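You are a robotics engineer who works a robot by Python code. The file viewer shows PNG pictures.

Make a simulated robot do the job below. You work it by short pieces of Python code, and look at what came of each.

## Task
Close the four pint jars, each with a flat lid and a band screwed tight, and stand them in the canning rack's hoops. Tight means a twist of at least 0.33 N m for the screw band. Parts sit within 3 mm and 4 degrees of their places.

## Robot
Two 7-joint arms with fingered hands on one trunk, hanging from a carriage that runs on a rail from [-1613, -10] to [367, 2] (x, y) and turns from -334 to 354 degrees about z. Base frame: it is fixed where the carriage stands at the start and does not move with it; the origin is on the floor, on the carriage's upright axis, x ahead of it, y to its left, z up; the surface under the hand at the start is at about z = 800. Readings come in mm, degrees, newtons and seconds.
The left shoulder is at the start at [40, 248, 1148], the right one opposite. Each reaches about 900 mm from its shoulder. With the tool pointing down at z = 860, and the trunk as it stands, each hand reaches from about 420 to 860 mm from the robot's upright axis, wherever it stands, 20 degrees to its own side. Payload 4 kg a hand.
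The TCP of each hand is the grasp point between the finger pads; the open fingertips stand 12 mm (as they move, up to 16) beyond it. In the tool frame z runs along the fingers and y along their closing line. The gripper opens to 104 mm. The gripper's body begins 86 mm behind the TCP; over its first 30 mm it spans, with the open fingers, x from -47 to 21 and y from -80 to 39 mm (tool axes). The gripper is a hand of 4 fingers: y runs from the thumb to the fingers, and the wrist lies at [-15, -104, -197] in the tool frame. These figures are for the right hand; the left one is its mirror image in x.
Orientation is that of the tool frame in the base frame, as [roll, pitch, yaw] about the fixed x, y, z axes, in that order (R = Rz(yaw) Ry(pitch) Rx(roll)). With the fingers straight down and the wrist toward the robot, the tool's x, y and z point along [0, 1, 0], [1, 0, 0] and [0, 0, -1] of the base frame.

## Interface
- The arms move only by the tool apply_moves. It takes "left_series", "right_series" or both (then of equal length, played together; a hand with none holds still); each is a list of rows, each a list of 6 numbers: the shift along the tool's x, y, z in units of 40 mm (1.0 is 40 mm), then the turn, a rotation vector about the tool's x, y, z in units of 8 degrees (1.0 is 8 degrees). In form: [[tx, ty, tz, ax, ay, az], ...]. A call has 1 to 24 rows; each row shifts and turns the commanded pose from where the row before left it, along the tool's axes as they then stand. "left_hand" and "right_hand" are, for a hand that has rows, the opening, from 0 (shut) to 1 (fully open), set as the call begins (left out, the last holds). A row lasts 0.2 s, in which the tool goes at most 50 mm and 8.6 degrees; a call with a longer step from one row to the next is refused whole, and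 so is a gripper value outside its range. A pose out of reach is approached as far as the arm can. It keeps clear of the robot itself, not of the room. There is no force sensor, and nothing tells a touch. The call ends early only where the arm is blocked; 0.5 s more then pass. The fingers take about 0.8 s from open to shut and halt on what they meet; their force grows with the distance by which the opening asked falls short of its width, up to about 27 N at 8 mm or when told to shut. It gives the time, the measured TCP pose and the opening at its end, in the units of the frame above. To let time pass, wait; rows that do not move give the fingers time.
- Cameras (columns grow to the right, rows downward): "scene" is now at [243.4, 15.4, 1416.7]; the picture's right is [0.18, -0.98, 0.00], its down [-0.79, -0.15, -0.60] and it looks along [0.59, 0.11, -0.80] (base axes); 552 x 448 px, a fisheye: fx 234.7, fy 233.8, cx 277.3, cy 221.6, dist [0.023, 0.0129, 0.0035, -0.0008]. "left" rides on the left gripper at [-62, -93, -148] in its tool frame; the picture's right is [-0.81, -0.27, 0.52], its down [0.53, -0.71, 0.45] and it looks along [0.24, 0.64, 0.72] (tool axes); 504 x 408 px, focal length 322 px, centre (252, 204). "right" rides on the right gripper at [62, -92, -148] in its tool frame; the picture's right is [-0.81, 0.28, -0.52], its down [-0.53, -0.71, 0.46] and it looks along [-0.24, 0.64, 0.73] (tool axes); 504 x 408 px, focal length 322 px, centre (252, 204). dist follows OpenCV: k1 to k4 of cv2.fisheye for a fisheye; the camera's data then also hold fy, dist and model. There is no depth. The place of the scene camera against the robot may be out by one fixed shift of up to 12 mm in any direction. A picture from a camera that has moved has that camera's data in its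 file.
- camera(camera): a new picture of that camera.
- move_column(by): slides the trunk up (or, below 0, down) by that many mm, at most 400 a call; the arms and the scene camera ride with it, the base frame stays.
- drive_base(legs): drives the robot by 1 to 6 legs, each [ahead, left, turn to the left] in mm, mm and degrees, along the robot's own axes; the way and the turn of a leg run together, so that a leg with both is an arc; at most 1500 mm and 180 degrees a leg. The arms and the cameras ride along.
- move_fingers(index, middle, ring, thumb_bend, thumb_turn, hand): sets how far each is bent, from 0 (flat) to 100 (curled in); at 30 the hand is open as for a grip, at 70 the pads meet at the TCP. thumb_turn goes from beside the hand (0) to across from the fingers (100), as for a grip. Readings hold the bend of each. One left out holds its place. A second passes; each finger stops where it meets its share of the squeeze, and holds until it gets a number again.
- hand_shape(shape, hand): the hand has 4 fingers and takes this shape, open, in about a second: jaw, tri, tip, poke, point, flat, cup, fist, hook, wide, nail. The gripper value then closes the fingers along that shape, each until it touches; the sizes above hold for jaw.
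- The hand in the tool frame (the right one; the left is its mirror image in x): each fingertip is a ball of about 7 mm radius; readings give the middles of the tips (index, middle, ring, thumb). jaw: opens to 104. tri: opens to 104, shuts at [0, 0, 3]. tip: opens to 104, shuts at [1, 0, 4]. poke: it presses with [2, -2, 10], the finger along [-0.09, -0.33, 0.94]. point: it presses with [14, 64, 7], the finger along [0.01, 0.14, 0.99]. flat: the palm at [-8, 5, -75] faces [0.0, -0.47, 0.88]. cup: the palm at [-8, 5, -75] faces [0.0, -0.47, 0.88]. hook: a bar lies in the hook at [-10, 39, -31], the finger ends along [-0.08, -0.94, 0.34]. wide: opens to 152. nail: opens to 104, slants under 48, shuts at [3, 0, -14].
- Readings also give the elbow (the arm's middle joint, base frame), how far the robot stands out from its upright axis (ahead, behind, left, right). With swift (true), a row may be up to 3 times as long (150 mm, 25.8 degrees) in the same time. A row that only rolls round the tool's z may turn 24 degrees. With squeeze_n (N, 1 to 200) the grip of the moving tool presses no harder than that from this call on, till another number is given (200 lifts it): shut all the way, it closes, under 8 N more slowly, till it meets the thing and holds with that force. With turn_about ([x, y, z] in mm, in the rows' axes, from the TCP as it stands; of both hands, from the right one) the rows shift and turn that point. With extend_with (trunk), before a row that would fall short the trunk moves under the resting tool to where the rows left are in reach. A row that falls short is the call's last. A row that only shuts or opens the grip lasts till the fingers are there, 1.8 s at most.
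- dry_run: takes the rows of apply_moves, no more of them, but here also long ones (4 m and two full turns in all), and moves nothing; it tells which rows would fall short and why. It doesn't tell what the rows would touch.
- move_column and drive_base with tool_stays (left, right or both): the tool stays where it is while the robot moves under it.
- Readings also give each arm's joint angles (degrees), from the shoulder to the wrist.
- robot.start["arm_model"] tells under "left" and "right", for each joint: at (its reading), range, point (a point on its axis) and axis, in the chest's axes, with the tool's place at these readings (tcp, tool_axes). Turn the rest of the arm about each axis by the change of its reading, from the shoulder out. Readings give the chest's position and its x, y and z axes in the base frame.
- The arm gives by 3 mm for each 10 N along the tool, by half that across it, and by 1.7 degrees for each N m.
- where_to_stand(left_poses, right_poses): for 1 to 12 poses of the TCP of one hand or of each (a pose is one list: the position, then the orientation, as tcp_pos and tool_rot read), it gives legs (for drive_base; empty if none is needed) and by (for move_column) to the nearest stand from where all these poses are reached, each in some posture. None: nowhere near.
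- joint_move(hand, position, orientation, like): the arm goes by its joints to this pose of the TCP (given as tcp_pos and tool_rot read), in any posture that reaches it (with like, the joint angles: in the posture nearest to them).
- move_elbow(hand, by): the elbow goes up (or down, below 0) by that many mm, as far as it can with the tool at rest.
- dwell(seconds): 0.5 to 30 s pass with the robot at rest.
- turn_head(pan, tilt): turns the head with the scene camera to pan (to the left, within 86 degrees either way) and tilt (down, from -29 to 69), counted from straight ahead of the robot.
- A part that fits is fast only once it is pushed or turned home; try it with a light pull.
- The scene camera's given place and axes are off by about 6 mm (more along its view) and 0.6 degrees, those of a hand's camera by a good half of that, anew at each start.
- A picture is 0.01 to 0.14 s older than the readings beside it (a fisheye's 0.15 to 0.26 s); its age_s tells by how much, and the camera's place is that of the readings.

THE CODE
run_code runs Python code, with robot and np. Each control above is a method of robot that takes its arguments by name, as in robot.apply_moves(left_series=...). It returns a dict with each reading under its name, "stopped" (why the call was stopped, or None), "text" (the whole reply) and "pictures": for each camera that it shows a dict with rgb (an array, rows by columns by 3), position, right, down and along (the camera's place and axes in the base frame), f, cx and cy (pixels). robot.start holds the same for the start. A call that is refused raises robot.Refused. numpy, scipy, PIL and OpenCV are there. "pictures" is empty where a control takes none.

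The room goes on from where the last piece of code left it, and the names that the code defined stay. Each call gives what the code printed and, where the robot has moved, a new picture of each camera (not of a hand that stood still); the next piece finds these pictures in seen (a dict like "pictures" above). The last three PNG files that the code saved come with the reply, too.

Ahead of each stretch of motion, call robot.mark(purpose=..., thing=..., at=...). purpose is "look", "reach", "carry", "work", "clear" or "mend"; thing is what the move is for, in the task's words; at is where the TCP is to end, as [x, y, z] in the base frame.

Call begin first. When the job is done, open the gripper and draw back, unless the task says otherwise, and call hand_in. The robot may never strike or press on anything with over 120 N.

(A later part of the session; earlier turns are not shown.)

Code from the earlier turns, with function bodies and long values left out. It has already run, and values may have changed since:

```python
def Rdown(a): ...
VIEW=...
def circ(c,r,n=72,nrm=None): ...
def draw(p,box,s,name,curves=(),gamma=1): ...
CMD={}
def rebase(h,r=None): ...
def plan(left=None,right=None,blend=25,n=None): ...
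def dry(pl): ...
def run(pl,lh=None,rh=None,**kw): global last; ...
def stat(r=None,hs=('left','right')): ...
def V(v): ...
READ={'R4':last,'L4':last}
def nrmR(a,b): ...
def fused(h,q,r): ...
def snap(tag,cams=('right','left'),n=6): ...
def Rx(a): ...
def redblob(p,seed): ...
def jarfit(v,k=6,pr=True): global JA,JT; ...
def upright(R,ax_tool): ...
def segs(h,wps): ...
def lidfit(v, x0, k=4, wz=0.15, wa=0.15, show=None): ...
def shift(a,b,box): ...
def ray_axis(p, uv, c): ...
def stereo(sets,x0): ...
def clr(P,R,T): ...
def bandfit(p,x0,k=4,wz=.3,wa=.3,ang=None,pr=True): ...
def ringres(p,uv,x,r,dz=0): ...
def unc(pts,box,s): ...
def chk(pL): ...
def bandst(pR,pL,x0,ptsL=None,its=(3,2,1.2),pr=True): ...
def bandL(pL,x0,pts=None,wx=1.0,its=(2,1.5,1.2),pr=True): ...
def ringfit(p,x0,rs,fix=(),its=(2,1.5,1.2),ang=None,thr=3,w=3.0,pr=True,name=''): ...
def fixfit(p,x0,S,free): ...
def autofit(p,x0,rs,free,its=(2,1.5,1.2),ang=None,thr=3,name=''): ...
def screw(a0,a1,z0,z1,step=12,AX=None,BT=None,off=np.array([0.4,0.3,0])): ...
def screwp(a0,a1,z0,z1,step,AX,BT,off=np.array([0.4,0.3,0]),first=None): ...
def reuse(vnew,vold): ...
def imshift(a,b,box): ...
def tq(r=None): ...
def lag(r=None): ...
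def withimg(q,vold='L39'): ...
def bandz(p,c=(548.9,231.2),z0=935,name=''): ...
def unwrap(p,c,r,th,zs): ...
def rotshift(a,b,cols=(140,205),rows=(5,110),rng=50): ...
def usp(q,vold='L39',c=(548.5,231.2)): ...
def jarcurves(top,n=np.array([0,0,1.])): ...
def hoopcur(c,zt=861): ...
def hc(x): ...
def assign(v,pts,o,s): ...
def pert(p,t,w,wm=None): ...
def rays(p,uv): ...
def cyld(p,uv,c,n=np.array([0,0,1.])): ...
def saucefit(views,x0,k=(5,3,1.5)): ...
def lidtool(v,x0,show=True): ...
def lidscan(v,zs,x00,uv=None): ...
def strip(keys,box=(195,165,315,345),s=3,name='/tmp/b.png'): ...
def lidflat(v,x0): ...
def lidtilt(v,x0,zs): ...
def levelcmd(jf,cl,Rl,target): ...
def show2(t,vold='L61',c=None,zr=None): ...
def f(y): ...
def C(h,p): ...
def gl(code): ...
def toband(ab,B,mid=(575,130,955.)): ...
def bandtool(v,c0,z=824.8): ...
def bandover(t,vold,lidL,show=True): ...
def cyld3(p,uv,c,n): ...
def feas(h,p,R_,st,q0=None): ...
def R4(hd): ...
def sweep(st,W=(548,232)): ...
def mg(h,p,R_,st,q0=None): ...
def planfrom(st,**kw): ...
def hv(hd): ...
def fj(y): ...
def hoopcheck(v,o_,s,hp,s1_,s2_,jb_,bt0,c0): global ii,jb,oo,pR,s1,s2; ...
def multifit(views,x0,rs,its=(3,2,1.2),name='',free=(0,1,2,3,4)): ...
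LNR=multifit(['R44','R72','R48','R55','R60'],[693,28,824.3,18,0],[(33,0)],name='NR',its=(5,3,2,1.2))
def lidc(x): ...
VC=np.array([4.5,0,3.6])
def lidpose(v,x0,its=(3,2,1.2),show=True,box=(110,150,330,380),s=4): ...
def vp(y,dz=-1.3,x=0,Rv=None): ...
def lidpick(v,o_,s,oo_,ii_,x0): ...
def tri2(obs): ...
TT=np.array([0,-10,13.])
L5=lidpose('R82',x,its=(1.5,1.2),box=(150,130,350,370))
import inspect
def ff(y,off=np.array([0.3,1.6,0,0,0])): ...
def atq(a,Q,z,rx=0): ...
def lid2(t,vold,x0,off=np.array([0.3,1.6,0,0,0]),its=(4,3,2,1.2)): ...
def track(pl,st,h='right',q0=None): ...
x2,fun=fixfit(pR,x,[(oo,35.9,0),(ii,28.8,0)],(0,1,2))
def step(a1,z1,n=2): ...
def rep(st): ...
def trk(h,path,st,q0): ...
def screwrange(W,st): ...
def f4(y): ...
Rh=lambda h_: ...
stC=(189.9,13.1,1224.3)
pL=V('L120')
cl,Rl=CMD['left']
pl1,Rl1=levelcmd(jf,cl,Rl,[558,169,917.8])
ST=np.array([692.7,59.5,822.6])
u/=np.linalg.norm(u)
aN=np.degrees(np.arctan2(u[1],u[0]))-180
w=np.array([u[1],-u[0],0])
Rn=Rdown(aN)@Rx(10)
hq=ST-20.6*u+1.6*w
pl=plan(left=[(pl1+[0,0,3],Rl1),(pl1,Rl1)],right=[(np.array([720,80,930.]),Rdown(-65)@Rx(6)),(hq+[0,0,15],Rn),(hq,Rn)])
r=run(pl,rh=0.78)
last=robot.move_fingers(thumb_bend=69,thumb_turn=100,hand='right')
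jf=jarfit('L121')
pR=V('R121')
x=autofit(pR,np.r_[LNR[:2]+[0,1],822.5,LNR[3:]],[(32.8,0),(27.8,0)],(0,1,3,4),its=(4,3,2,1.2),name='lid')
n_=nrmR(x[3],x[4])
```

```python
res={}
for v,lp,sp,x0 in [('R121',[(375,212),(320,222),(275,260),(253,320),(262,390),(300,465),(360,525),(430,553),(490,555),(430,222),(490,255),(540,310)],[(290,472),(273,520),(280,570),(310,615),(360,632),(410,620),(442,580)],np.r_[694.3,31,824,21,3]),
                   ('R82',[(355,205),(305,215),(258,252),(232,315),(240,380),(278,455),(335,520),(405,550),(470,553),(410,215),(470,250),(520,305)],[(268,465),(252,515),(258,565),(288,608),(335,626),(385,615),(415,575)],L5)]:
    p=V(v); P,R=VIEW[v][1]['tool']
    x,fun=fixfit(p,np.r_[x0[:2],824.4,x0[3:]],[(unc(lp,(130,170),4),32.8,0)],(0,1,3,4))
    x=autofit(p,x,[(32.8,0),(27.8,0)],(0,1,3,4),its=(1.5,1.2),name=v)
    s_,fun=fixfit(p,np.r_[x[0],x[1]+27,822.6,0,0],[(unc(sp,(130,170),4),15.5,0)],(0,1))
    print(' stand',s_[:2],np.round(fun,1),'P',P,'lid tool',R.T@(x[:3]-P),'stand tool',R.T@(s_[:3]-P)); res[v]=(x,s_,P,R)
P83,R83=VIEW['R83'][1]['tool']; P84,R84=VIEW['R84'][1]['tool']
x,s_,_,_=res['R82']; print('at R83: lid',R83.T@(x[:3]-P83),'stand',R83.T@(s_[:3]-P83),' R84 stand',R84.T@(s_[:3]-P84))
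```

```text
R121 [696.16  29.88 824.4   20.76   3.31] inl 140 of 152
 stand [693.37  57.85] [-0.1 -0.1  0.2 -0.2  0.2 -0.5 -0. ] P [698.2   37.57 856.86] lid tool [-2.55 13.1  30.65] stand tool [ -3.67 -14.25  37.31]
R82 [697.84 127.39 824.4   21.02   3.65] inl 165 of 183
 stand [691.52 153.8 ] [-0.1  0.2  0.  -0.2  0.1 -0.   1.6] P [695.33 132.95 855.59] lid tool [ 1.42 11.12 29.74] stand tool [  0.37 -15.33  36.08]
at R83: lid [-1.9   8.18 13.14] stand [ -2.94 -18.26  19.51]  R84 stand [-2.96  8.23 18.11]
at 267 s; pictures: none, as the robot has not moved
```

```python
L7,s7,P,R=res['R121']; ST=np.r_[s7[:2],822.6]
u=np.r_[ST[:2]-L7[:2],0]; u/=np.linalg.norm(u); aN=-85.0; w=np.array([u[1],-u[0],0])
Rn=Rdown(aN)@Rx(10)
e=P-CMD['right'][0]; print(e)
pd=L7[:3]-Rn@np.array([-1.9,8.3,13.1]); print(pd); pd[2]=839.3
pc=pd-np.r_[0.7*e[:2],0]
robot.mark(purpose='mend',thing='flat lid for jar 4',at=[float(v) for v in pd])
r=run({'right':[(np.r_[pc[:2],z_],Rn) for z_ in (852,847.5,844,841.5,839.3)]}); stat(r,['right'])
snap('122')
strip(['R122','R83'],box=(130,170,330,400),s=4,name='/tmp/b.png')
draw(V('L122'),(310,290,480,408),5,'/tmp/a.png',[],gamma=0.7)
```

```text
[ 2.64 -1.46  0.36]
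[697.54  35.92 838.74]
t 268.3 stopped None chest [189.8, 1.0, 1224.6]
right pos [697.4  36.3 840.1] rot [-170.0, 0.0, 4.9] err [ 1.71 -0.64  0.8 ] [ 0.   0.  -0.1] w 43.0
   q [82.6, 16.0, -107.4, 84.2, -100.8, 96.6, -10.9] elbow [607.7, -220.6, 1174.7]
   tips [[9.2, 47.7, 4.3], [-9.5, 47.2, 3.9], [-25.0, -7.0, -55.3], [-0.3, -8.7, 2.8]] bend [38.0, 39.0, 95.0, 69.0, 100.0]
at 268 s; pictures: scene, right, b.png, a.png
```

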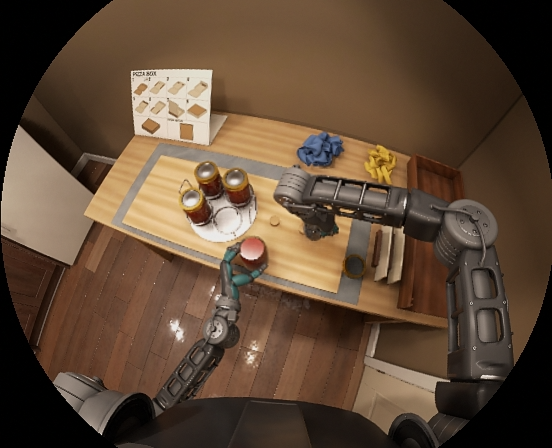

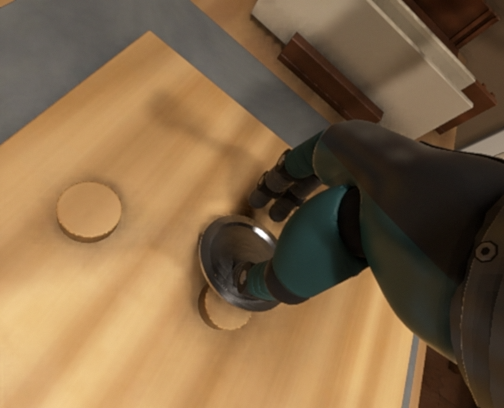

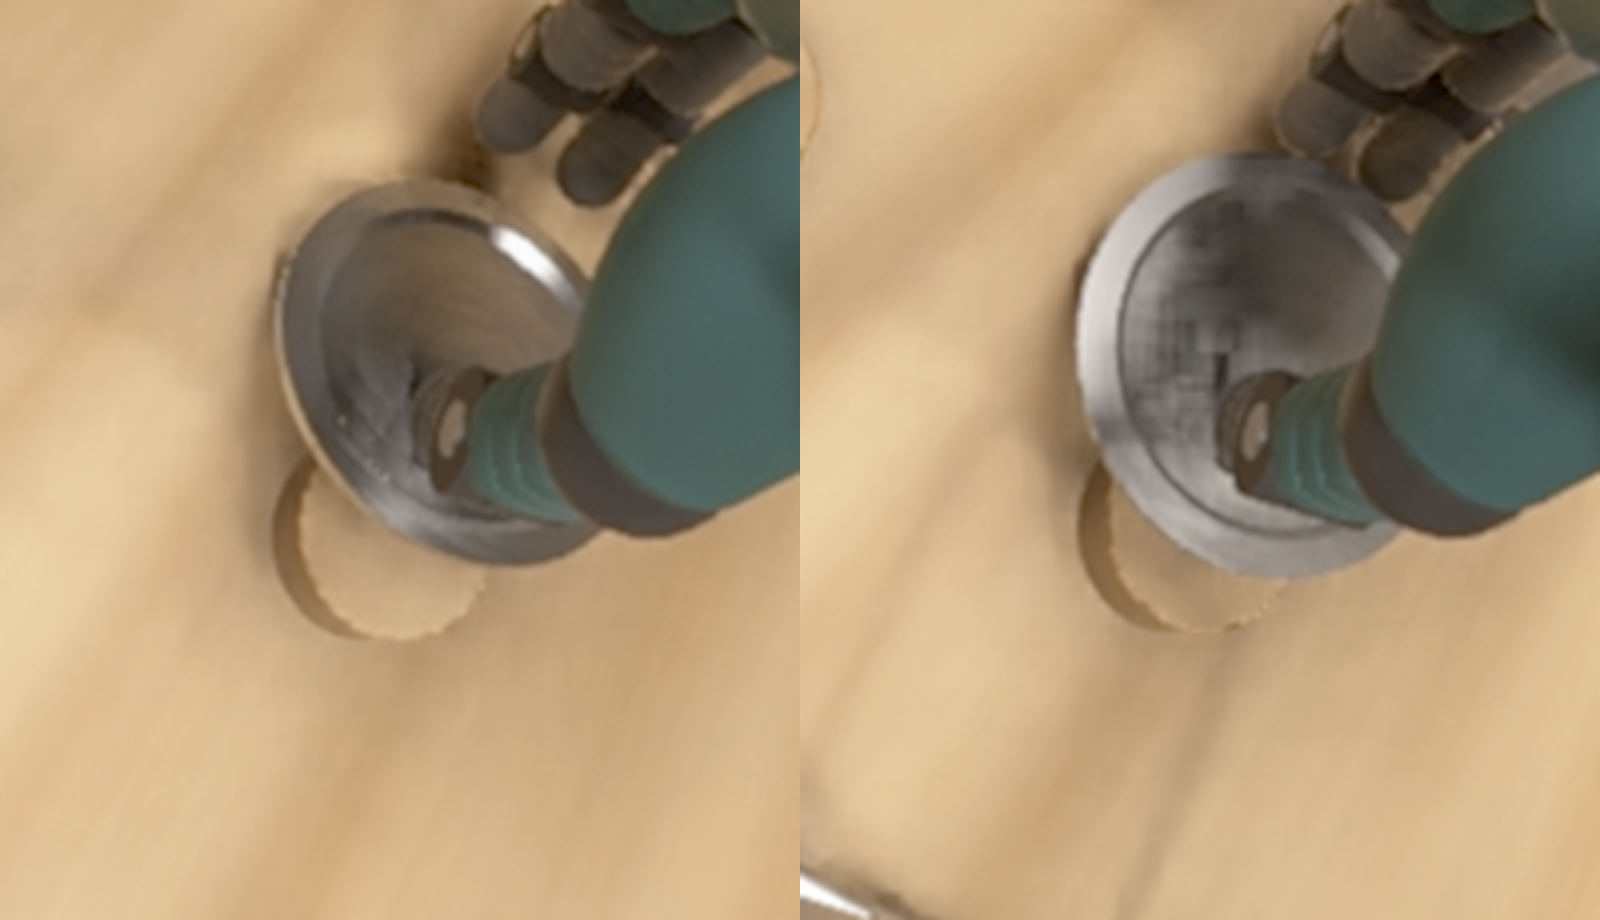

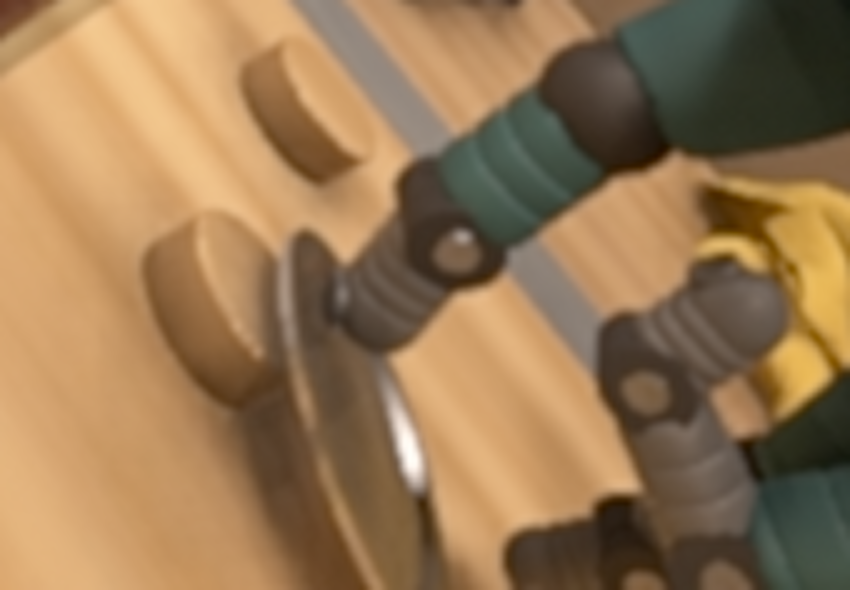

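```python
p0,R0=CMD['right']
r=run({'right':[(p0+[0,0,-1.4]+0.5*u,R0)]}); stat(r,['right'])
snap('123')
strip(['R123','R83'],box=(130,170,330,400),s=4,name='/tmp/b.png')
draw(V('L123'),(310,290,480,408),5,'/tmp/a.png',[],gamma=0.7)
```

```text
t 269.0 stopped None chest [189.8, 1.0, 1224.6]
right pos [696.   34.9 838.1] rot [-170.0, 0.0, 4.9] err [ 0.36 -2.54  0.2 ] [ 0.   0.  -0.1] w 43.0
   q [82.5, 16.0, -107.4, 84.1, -100.9, 96.4, -11.0] elbow [606.7, -219.6, 1173.4]
   tips [[9.2, 47.7, 4.3], [-9.5, 47.2, 3.9], [-25.0, -7.0, -55.3], [-0.3, -8.7, 2.8]] bend [38.0, 39.0, 95.0, 69.0, 100.0]
at 269 s; pictures: scene, b.png, a.png
```

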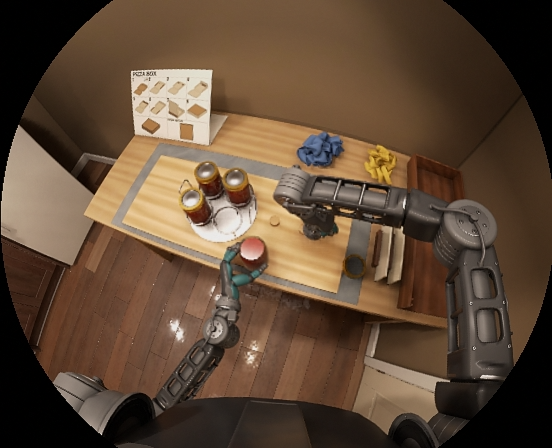

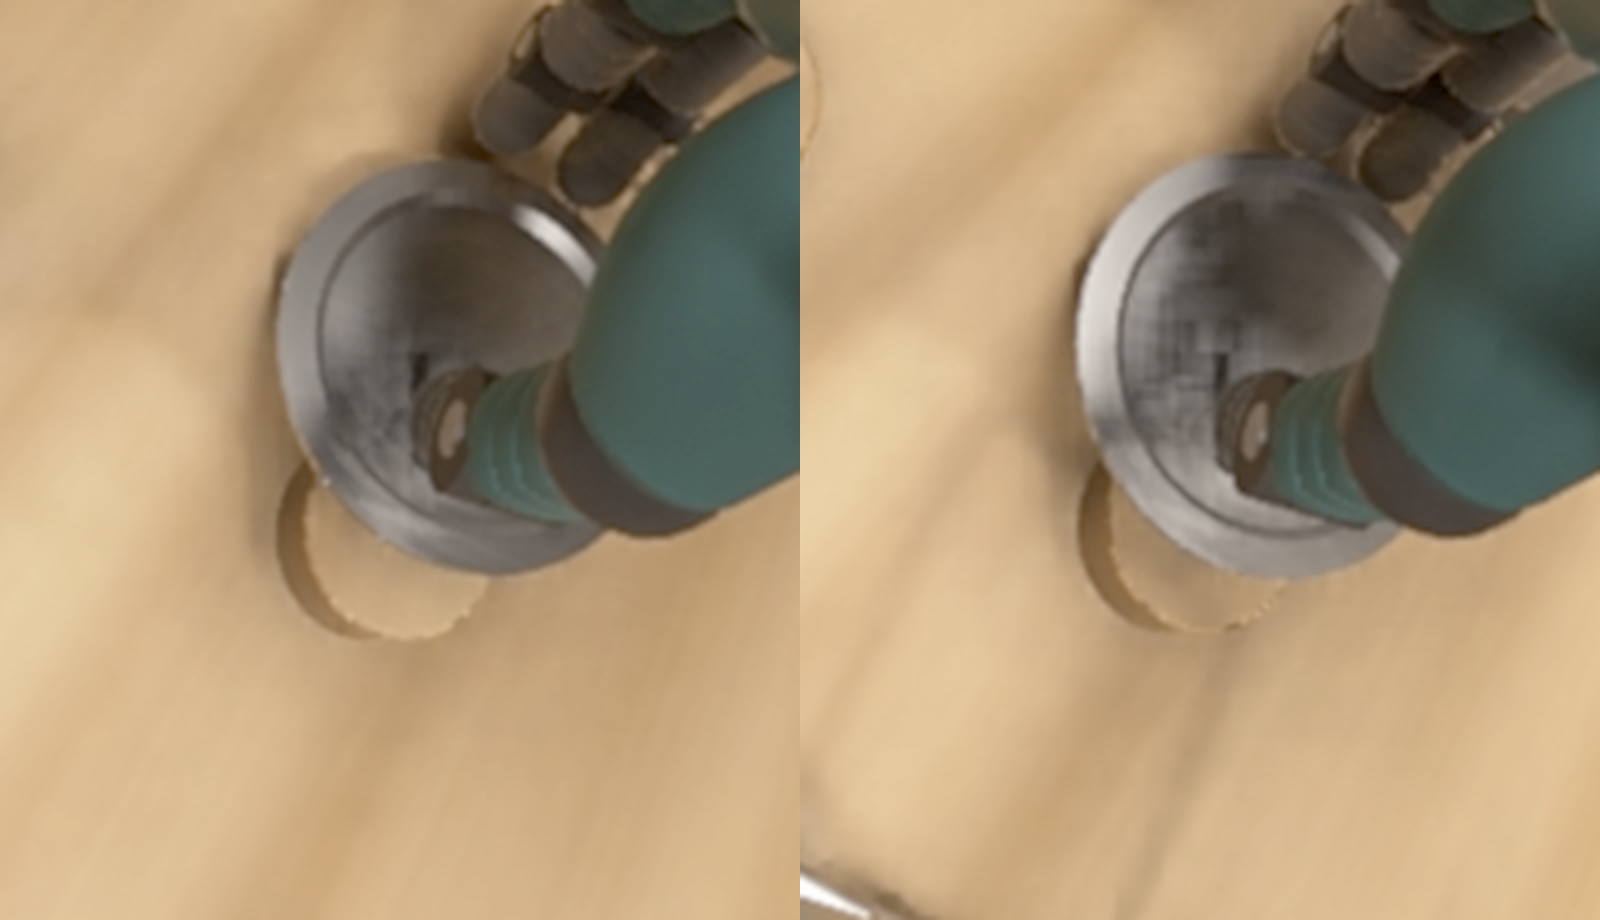

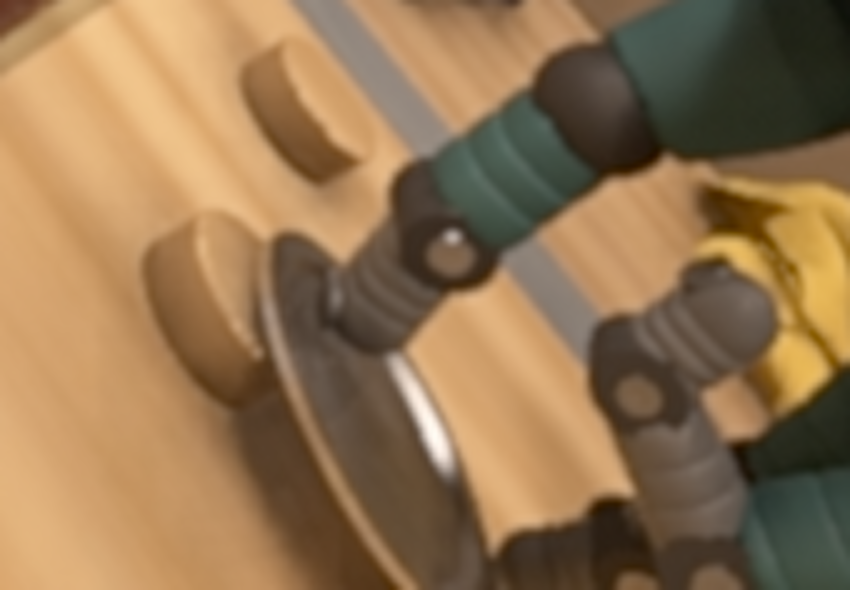

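```python
p0,R0=CMD['right']; P,R=VIEW['R123'][1]['tool']; e=P-p0; print(e)
R2=Rdown(aN)@Rx(14)
pe2=ST-R2@np.array([-2.4,9.5,18.1]); print(pe2)
zs=p0[2]-0.8
pe2c=np.r_[pe2[:2]-np.array([1.0,-1.2]),zs+2.8]
d=pe2c-p0; d[2]=0; Ld=np.linalg.norm(d); d/=Ld; print(Ld,d)
b=np.r_[p0[:2],zs]
rows=[(b,R0)]+[(b+d*s_,R0) for s_ in (2,5,9,13,17.5)]+[(b+d*(17.5+(Ld-17.5)*f_)+[0,0,2.8*f_],Rdown(aN)@Rx(10+4*f_)) for f_ in (0.4,0.75,1.0)]
robot.mark(purpose='mend',thing='flat lid for jar 4',at=[float(v) for v in pe2c])
r=run({'right':rows}); stat(r,['right'])
snap('124')
strip(['R124','R84'],box=(130,170,330,400),s=4,name='/tmp/b.png')
draw(V('L124'),(290,270,480,408),5,'/tmp/a.png',[circ(ST,16)],gamma=0.7)
```

```text
[ 0.91 -1.68  0.36]
[695.34  62.88 842.46]
26.674403687672577 [-0.05  1.    0.  ]
t 271.2 stopped None chest [189.9, 1.0, 1224.6]
right pos [695.8  62.  840.8] rot [-166.1, -0.2, 4.8] err [ 1.46 -2.08  0.9 ] [-0.08 -0.21 -0.2 ] w 43.0
   q [81.8, 14.6, -105.7, 82.7, -100.7, 94.1, -11.0] elbow [609.7, -211.7, 1171.0]
   tips [[9.2, 47.7, 4.3], [-9.8, 48.2, 3.6], [-25.0, -7.0, -55.3], [-0.3, -8.7, 2.8]] bend [38.0, 39.0, 95.0, 71.0, 100.0]
at 271 s; pictures: scene, right, b.png, a.png
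```

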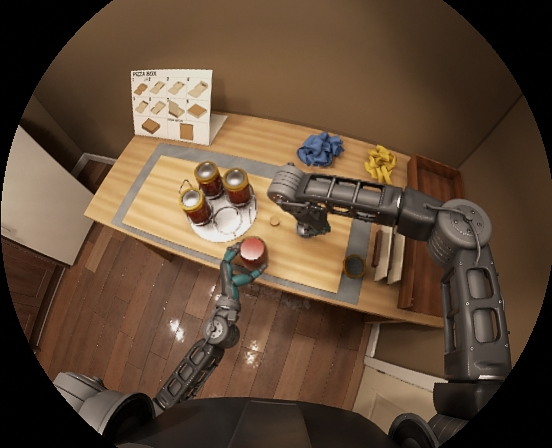

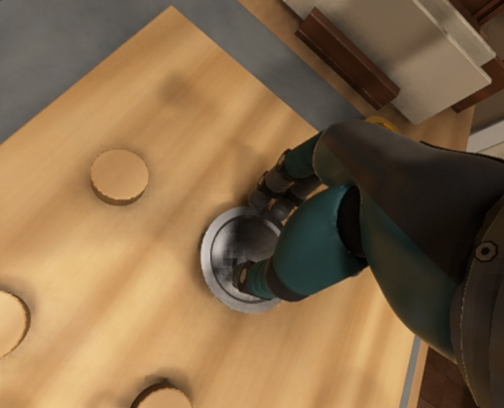

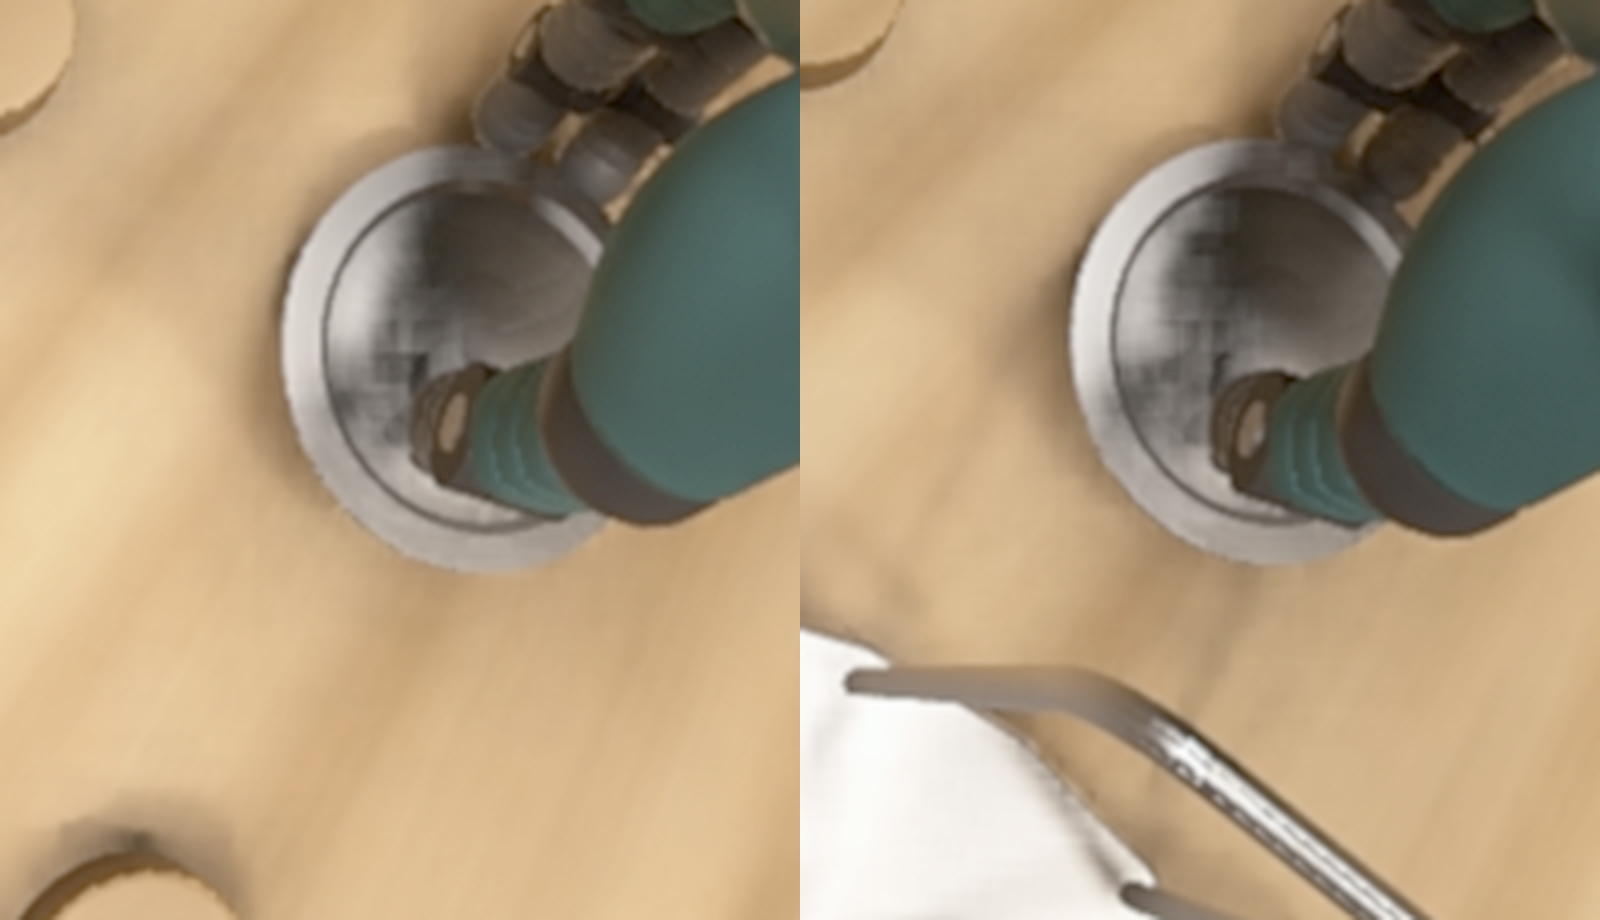

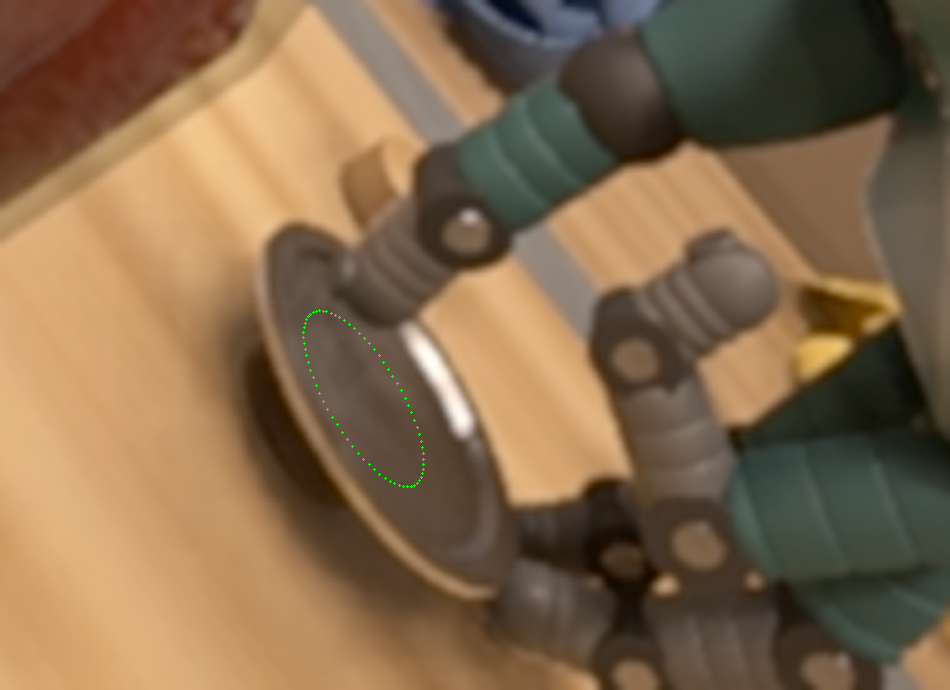

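```python
pR=V('R124'); P,R=VIEW['R124'][1]['tool']
LC=autofit(pR,np.r_[ST[:2],827.8,0,0],[(32.8,0),(27.8,0)],(0,1),its=(4,3,2,1.2),name='lid')[:3]; print(LC-ST)
p0,R0=CMD['right']
aN=-80; Rc=Rdown(aN)@Rx(-0.8)
hov=LC-Rc@np.array([-0.8,6,0]); hov[2]=843.5; hov[:2]-=np.array([1.0,-1.2])
robot.mark(purpose='reach',thing='flat lid for jar 4',at=[float(v) for v in hov])
r=run({'right':[(p0+[0,0,7]-1.5*u,R0)]})
r=run(plan(right=[(p0+[0,0,11]-3*u,Rdown(-84)@Rx(10)),(hov,Rc)],n=4),rh=0.81); stat(r,['right'])
last=robot.move_fingers(thumb_bend=47,thumb_turn=100,hand='right'); print(last['right_fingertips'])
snap('125')
pR=V('R125'); P,R=VIEW['R125'][1]['tool']
x=autofit(pR,np.r_[LC,0,0],[(32.8,0),(27.8,0)],(0,1),its=(4,3,2,1.2),name='lid'); print(R.T@(x[:3]-P))
x2=autofit(pR,x,[(32.8,0),(27.8,0)],(0,1,2),its=(1.2,1.0),name='lid'); print(R.T@(x2[:3]-P))
for v in ('R85','R86'):
    P_,R_=VIEW[v][1]['tool']; y=autofit(V(v),np.r_[693.8,151,827.8,0,0],[(32.8,0),(27.8,0)],(0,1),its=(4,3,2,1.2),name=v); print(R_.T@(y[:3]-P_)); y=autofit(V(v),y,[(32.8,0),(27.8,0)],(0,1,2),its=(1.2,1),name=v); print(R_.T@(y[:3]-P_))
strip(['R125','R85'],box=(130,170,330,400),s=4,name='/tmp/b.png')
```

```text
lid [693.68  54.71 827.8    0.     0.  ] inl 105 of 159
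[ 0.31 -3.14  5.2 ]
t 273.1 stopped None chest [189.8, 1.1, 1224.6]
right pos [694.1  62.8 843.7] rot [179.2, 0.1, 10.1] err [1.67 0.84 0.2 ] [-0.02  0.1   0.1 ] w 84.1
   q [82.9, 4.6, -110.7, 74.5, -101.2, 104.2, -14.9] elbow [600.4, -157.8, 1174.6]
   tips [[9.0, 49.4, 4.0], [-9.6, 49.5, 4.0], [-25.0, -7.0, -55.3], [0.1, -49.7, 3.4]] bend [38.0, 38.0, 95.0, 38.0, 99.0]
[[9.0, 49.4, 4.0], [-9.6, 49.5, 4.0], [-25.0, -7.0, -55.3], [0.4, -37.9, 3.2]]
Traceback (most recent call last):
  File "code264", line 10, in <module>
    snap('125')
    ~~~~^^^^^^^
  File "code38", line 22, in snap
    VIEW[k]=(c,q if c=='scene' else fused(c,q,last))
                                    ~~~~~^^^^^^^^^^
  File "code38", line 14, in fused
    R2=Rot.from_matrix(np.array([R,Rc(q).T@M])).mean().as_matrix()
                                   ~~^^^
TypeError: 'numpy.ndarray' object is not callable
at 274 s; pictures: scene, right
```

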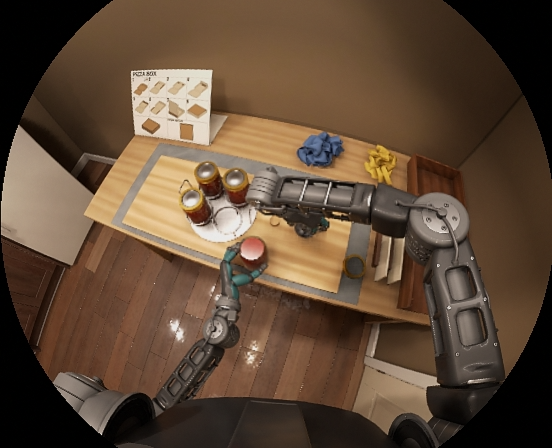

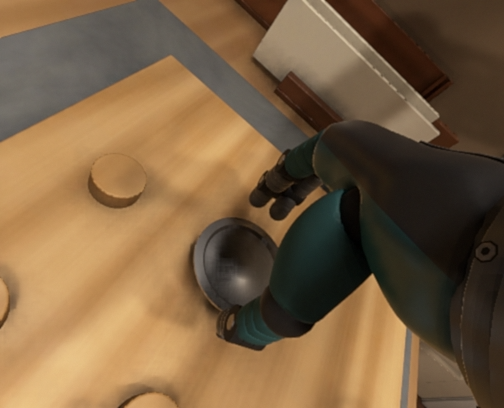

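```python
Rcr=Rc.copy()
import linecache,re
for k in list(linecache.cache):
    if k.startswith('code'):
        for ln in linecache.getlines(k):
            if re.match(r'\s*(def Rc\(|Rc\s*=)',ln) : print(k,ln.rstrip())
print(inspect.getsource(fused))
```

```text
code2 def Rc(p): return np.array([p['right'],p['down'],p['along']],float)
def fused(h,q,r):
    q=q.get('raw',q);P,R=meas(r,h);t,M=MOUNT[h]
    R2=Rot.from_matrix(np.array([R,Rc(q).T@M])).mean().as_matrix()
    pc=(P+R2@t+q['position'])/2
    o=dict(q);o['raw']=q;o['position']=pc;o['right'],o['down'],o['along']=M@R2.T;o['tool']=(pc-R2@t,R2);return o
at 274 s; pictures: none, as the robot has not moved
```

```python
def Rc(p): return np.array([p['right'],p['down'],p['along']],float)
snap('125')
pR=V('R125'); P,R=VIEW['R125'][1]['tool']
x=autofit(pR,np.r_[LC,0,0],[(32.8,0),(27.8,0)],(0,1),its=(4,3,2,1.2),name='lid'); print(R.T@(x[:3]-P))
x2=autofit(pR,x,[(32.8,0),(27.8,0)],(0,1,2),its=(1.2,1.0),name='lid'); print(R.T@(x2[:3]-P))
for v in ('R85','R86'):
    P_,R_=VIEW[v][1]['tool']; y=autofit(V(v),np.r_[693.8,151,827.8,0,0],[(32.8,0),(27.8,0)],(0,1),its=(4,3,2,1.2),name=v); print(R_.T@(y[:3]-P_)); y=autofit(V(v),y,[(32.8,0),(27.8,0)],(0,1,2),its=(1.2,1),name=v); print(R_.T@(y[:3]-P_))
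strip(['R125','R85'],box=(130,170,330,400),s=4,name='/tmp/b.png')
draw(V('L125'),(290,270,480,408),5,'/tmp/a.png',[circ(ST,16),circ(x[:3],32.8)],gamma=0.7)
print(P,CMD['right'][0])
```

```text
lid [694.24  56.61 827.8    0.     0.  ] inl 112 of 124
[-1.19  5.68 16.47]
lid [694.22  56.5  827.62   0.     0.  ] inl 112 of 121
[-1.24  5.77 16.64]
R85 [693.59 154.07 827.8    0.     0.  ] inl 123 of 136
[ 1.29  6.   16.93]
R85 [693.39 154.12 828.06   0.     0.  ] inl 128 of 139
[ 1.34  5.8  16.66]
R86 [694.98 151.84 827.8    0.     0.  ] inl 39 of 51
[-3.   18.84 -3.4 ]
R86 [695.83 151.56 826.66   0.     0.  ] inl 43 of 51
[-3.28 19.67 -2.24]
[694.34  62.63 844.19] [692.43  61.96 843.5 ]
at 274 s; pictures: b.png, a.png
```

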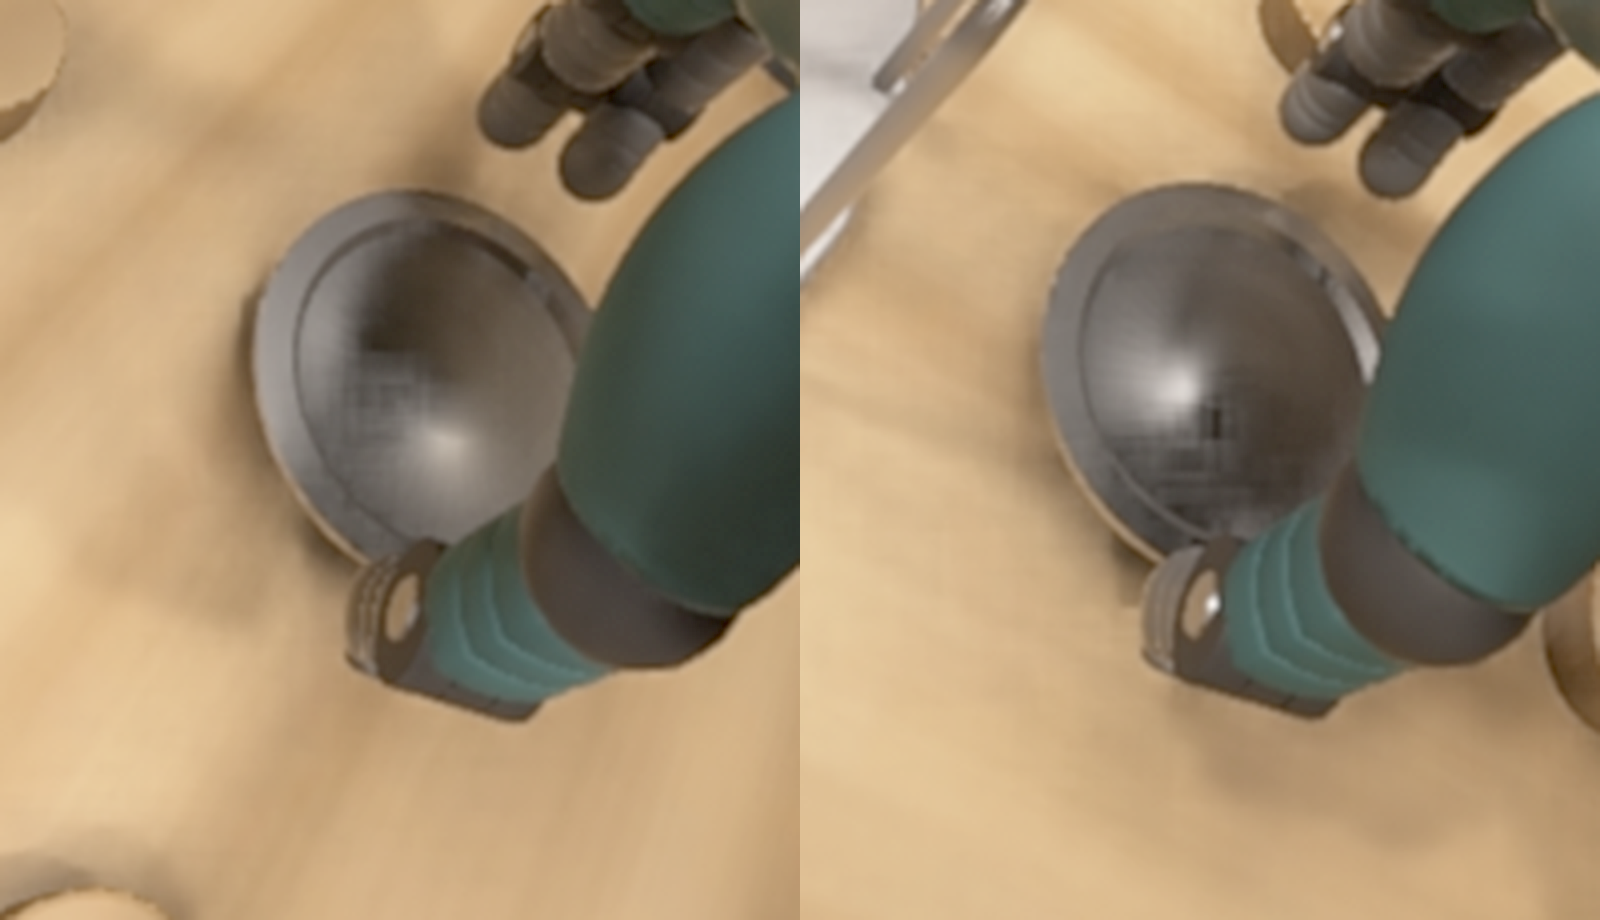

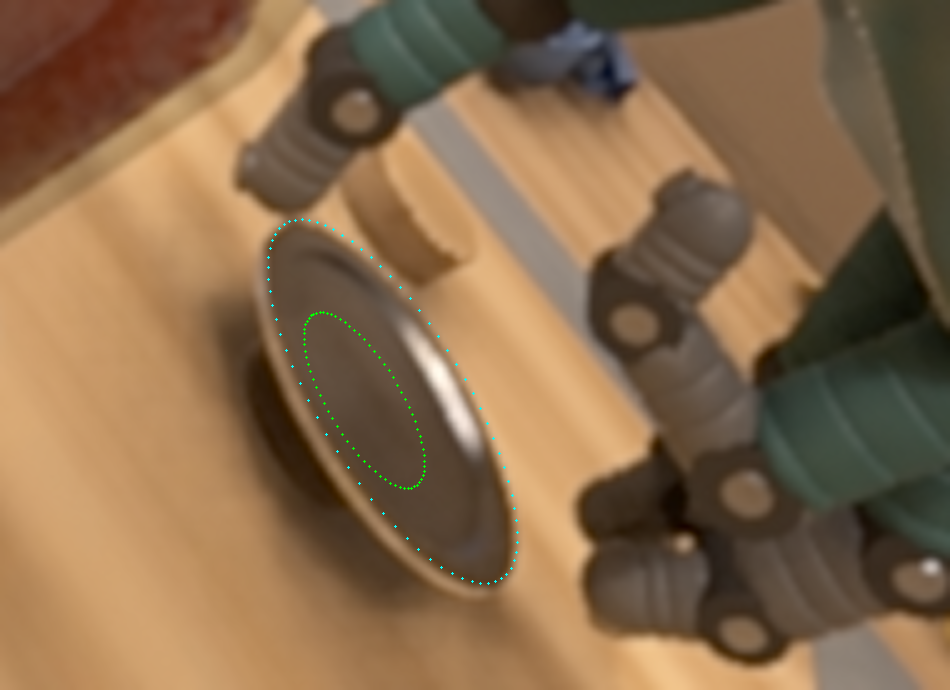

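```python
p0,R0=CMD['right']; yv=R0[:,1].copy(); yv[2]=0; xv=R0[:,0]
b=p0+xv*(-0.2)
rows=[(b+[0,0,dz],R0) for dz in (-6,-13,-18,-20.3)]+[(b+[0,0,-20.3]-yv*s_,R0) for s_ in (3,6,8.5,10.8)]
robot.mark(purpose='reach',thing='flat lid for jar 4',at=[float(v) for v in rows[-1][0]])
r=run({'right':rows}); stat(r,['right'])
snap('126')
x=lidflat('R126',(-1.8,12.6,-4))
strip(['R126','R86'],box=(160,165,310,365),s=4,name='/tmp/b.png')
draw(V('L126'),(290,270,480,408),5,'/tmp/a.png',[circ(ST,16),circ(x[:3],32.8)],gamma=0.7)
```

```text
t 276.0 stopped None chest [189.9, 1.1, 1224.6]
right pos [692.5  71.1 822.8] rot [179.2, 0.0, 10.1] err [ 2.14 -1.46 -0.4 ] [-0.  -0.   0.1] w 72.5
   q [80.7, 1.9, -111.6, 70.3, -102.1, 102.8, -15.3] elbow [591.1, -142.4, 1161.1]
   tips [[9.0, 49.4, 4.0], [-9.6, 49.5, 4.0], [-25.0, -7.0, -55.3], [0.4, -37.9, 3.2]] bend [38.0, 38.0, 95.0, 46.0, 99.0]
lid [692.03  59.15 827.36   0.     0.  ] inl 102 of 110
lid [692.02  59.26 827.49   0.     0.  ] inl 102 of 110
[-1.89 11.62 -4.01] [-1.88 11.51 -4.15]
at 276 s; pictures: scene, right, b.png, a.png
```

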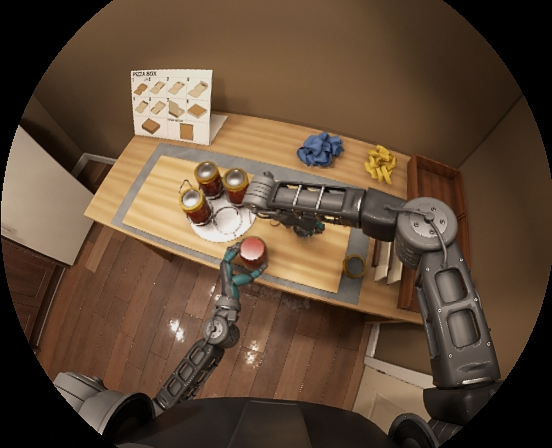

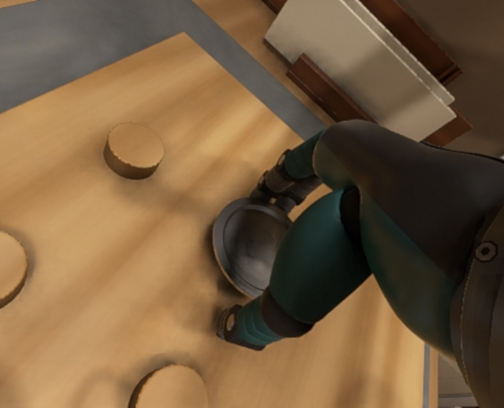

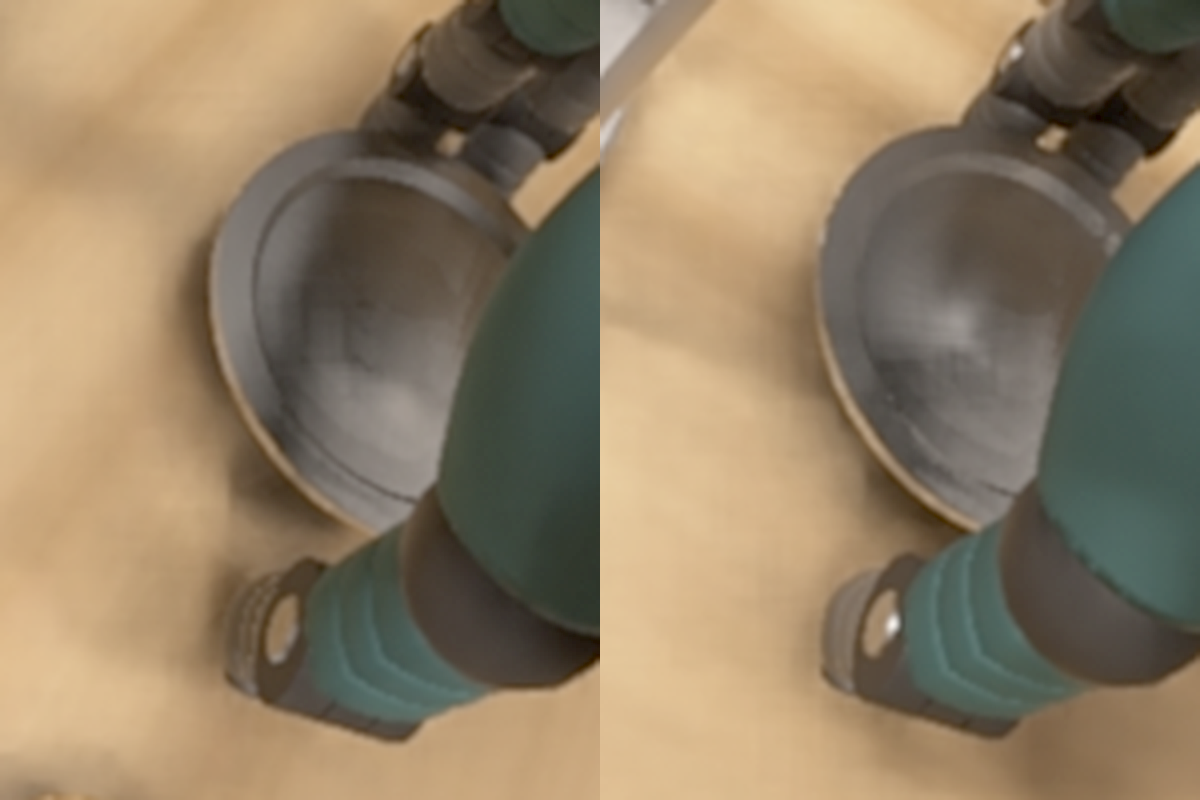

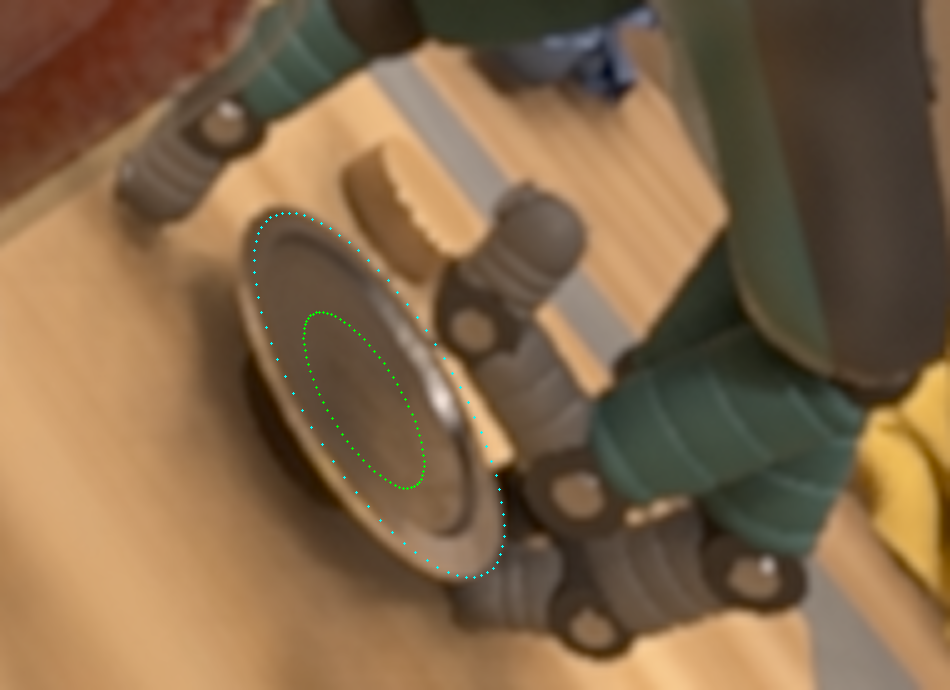

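```python
last=robot.move_fingers(thumb_bend=56.5,thumb_turn=100,hand='right'); print(last['right_fingertips'],last['right_bend'])
snap('127')
x=lidflat('R127',(-1.9,11.6,-4))
strip(['R127','R87','R88'],box=(160,165,310,365),s=4,name='/tmp/b.png')
draw(V('L127'),(290,270,480,408),5,'/tmp/a.png',[],gamma=0.7)
```

```text
[[9.0, 49.4, 4.0], [-9.6, 49.5, 4.0], [-25.0, -7.0, -55.3], [1.0, -22.5, 1.4]] [37.0, 38.0, 95.0, 58.0, 100.0]
lid [693.93  58.85 827.32   0.     0.  ] inl 40 of 60
lid [694.08  56.56 824.47   0.     0.  ] inl 45 of 63
[-0.16 12.29 -3.99] [-0.43 14.53 -1.11]
at 278 s; pictures: scene, right, b.png, a.png
```

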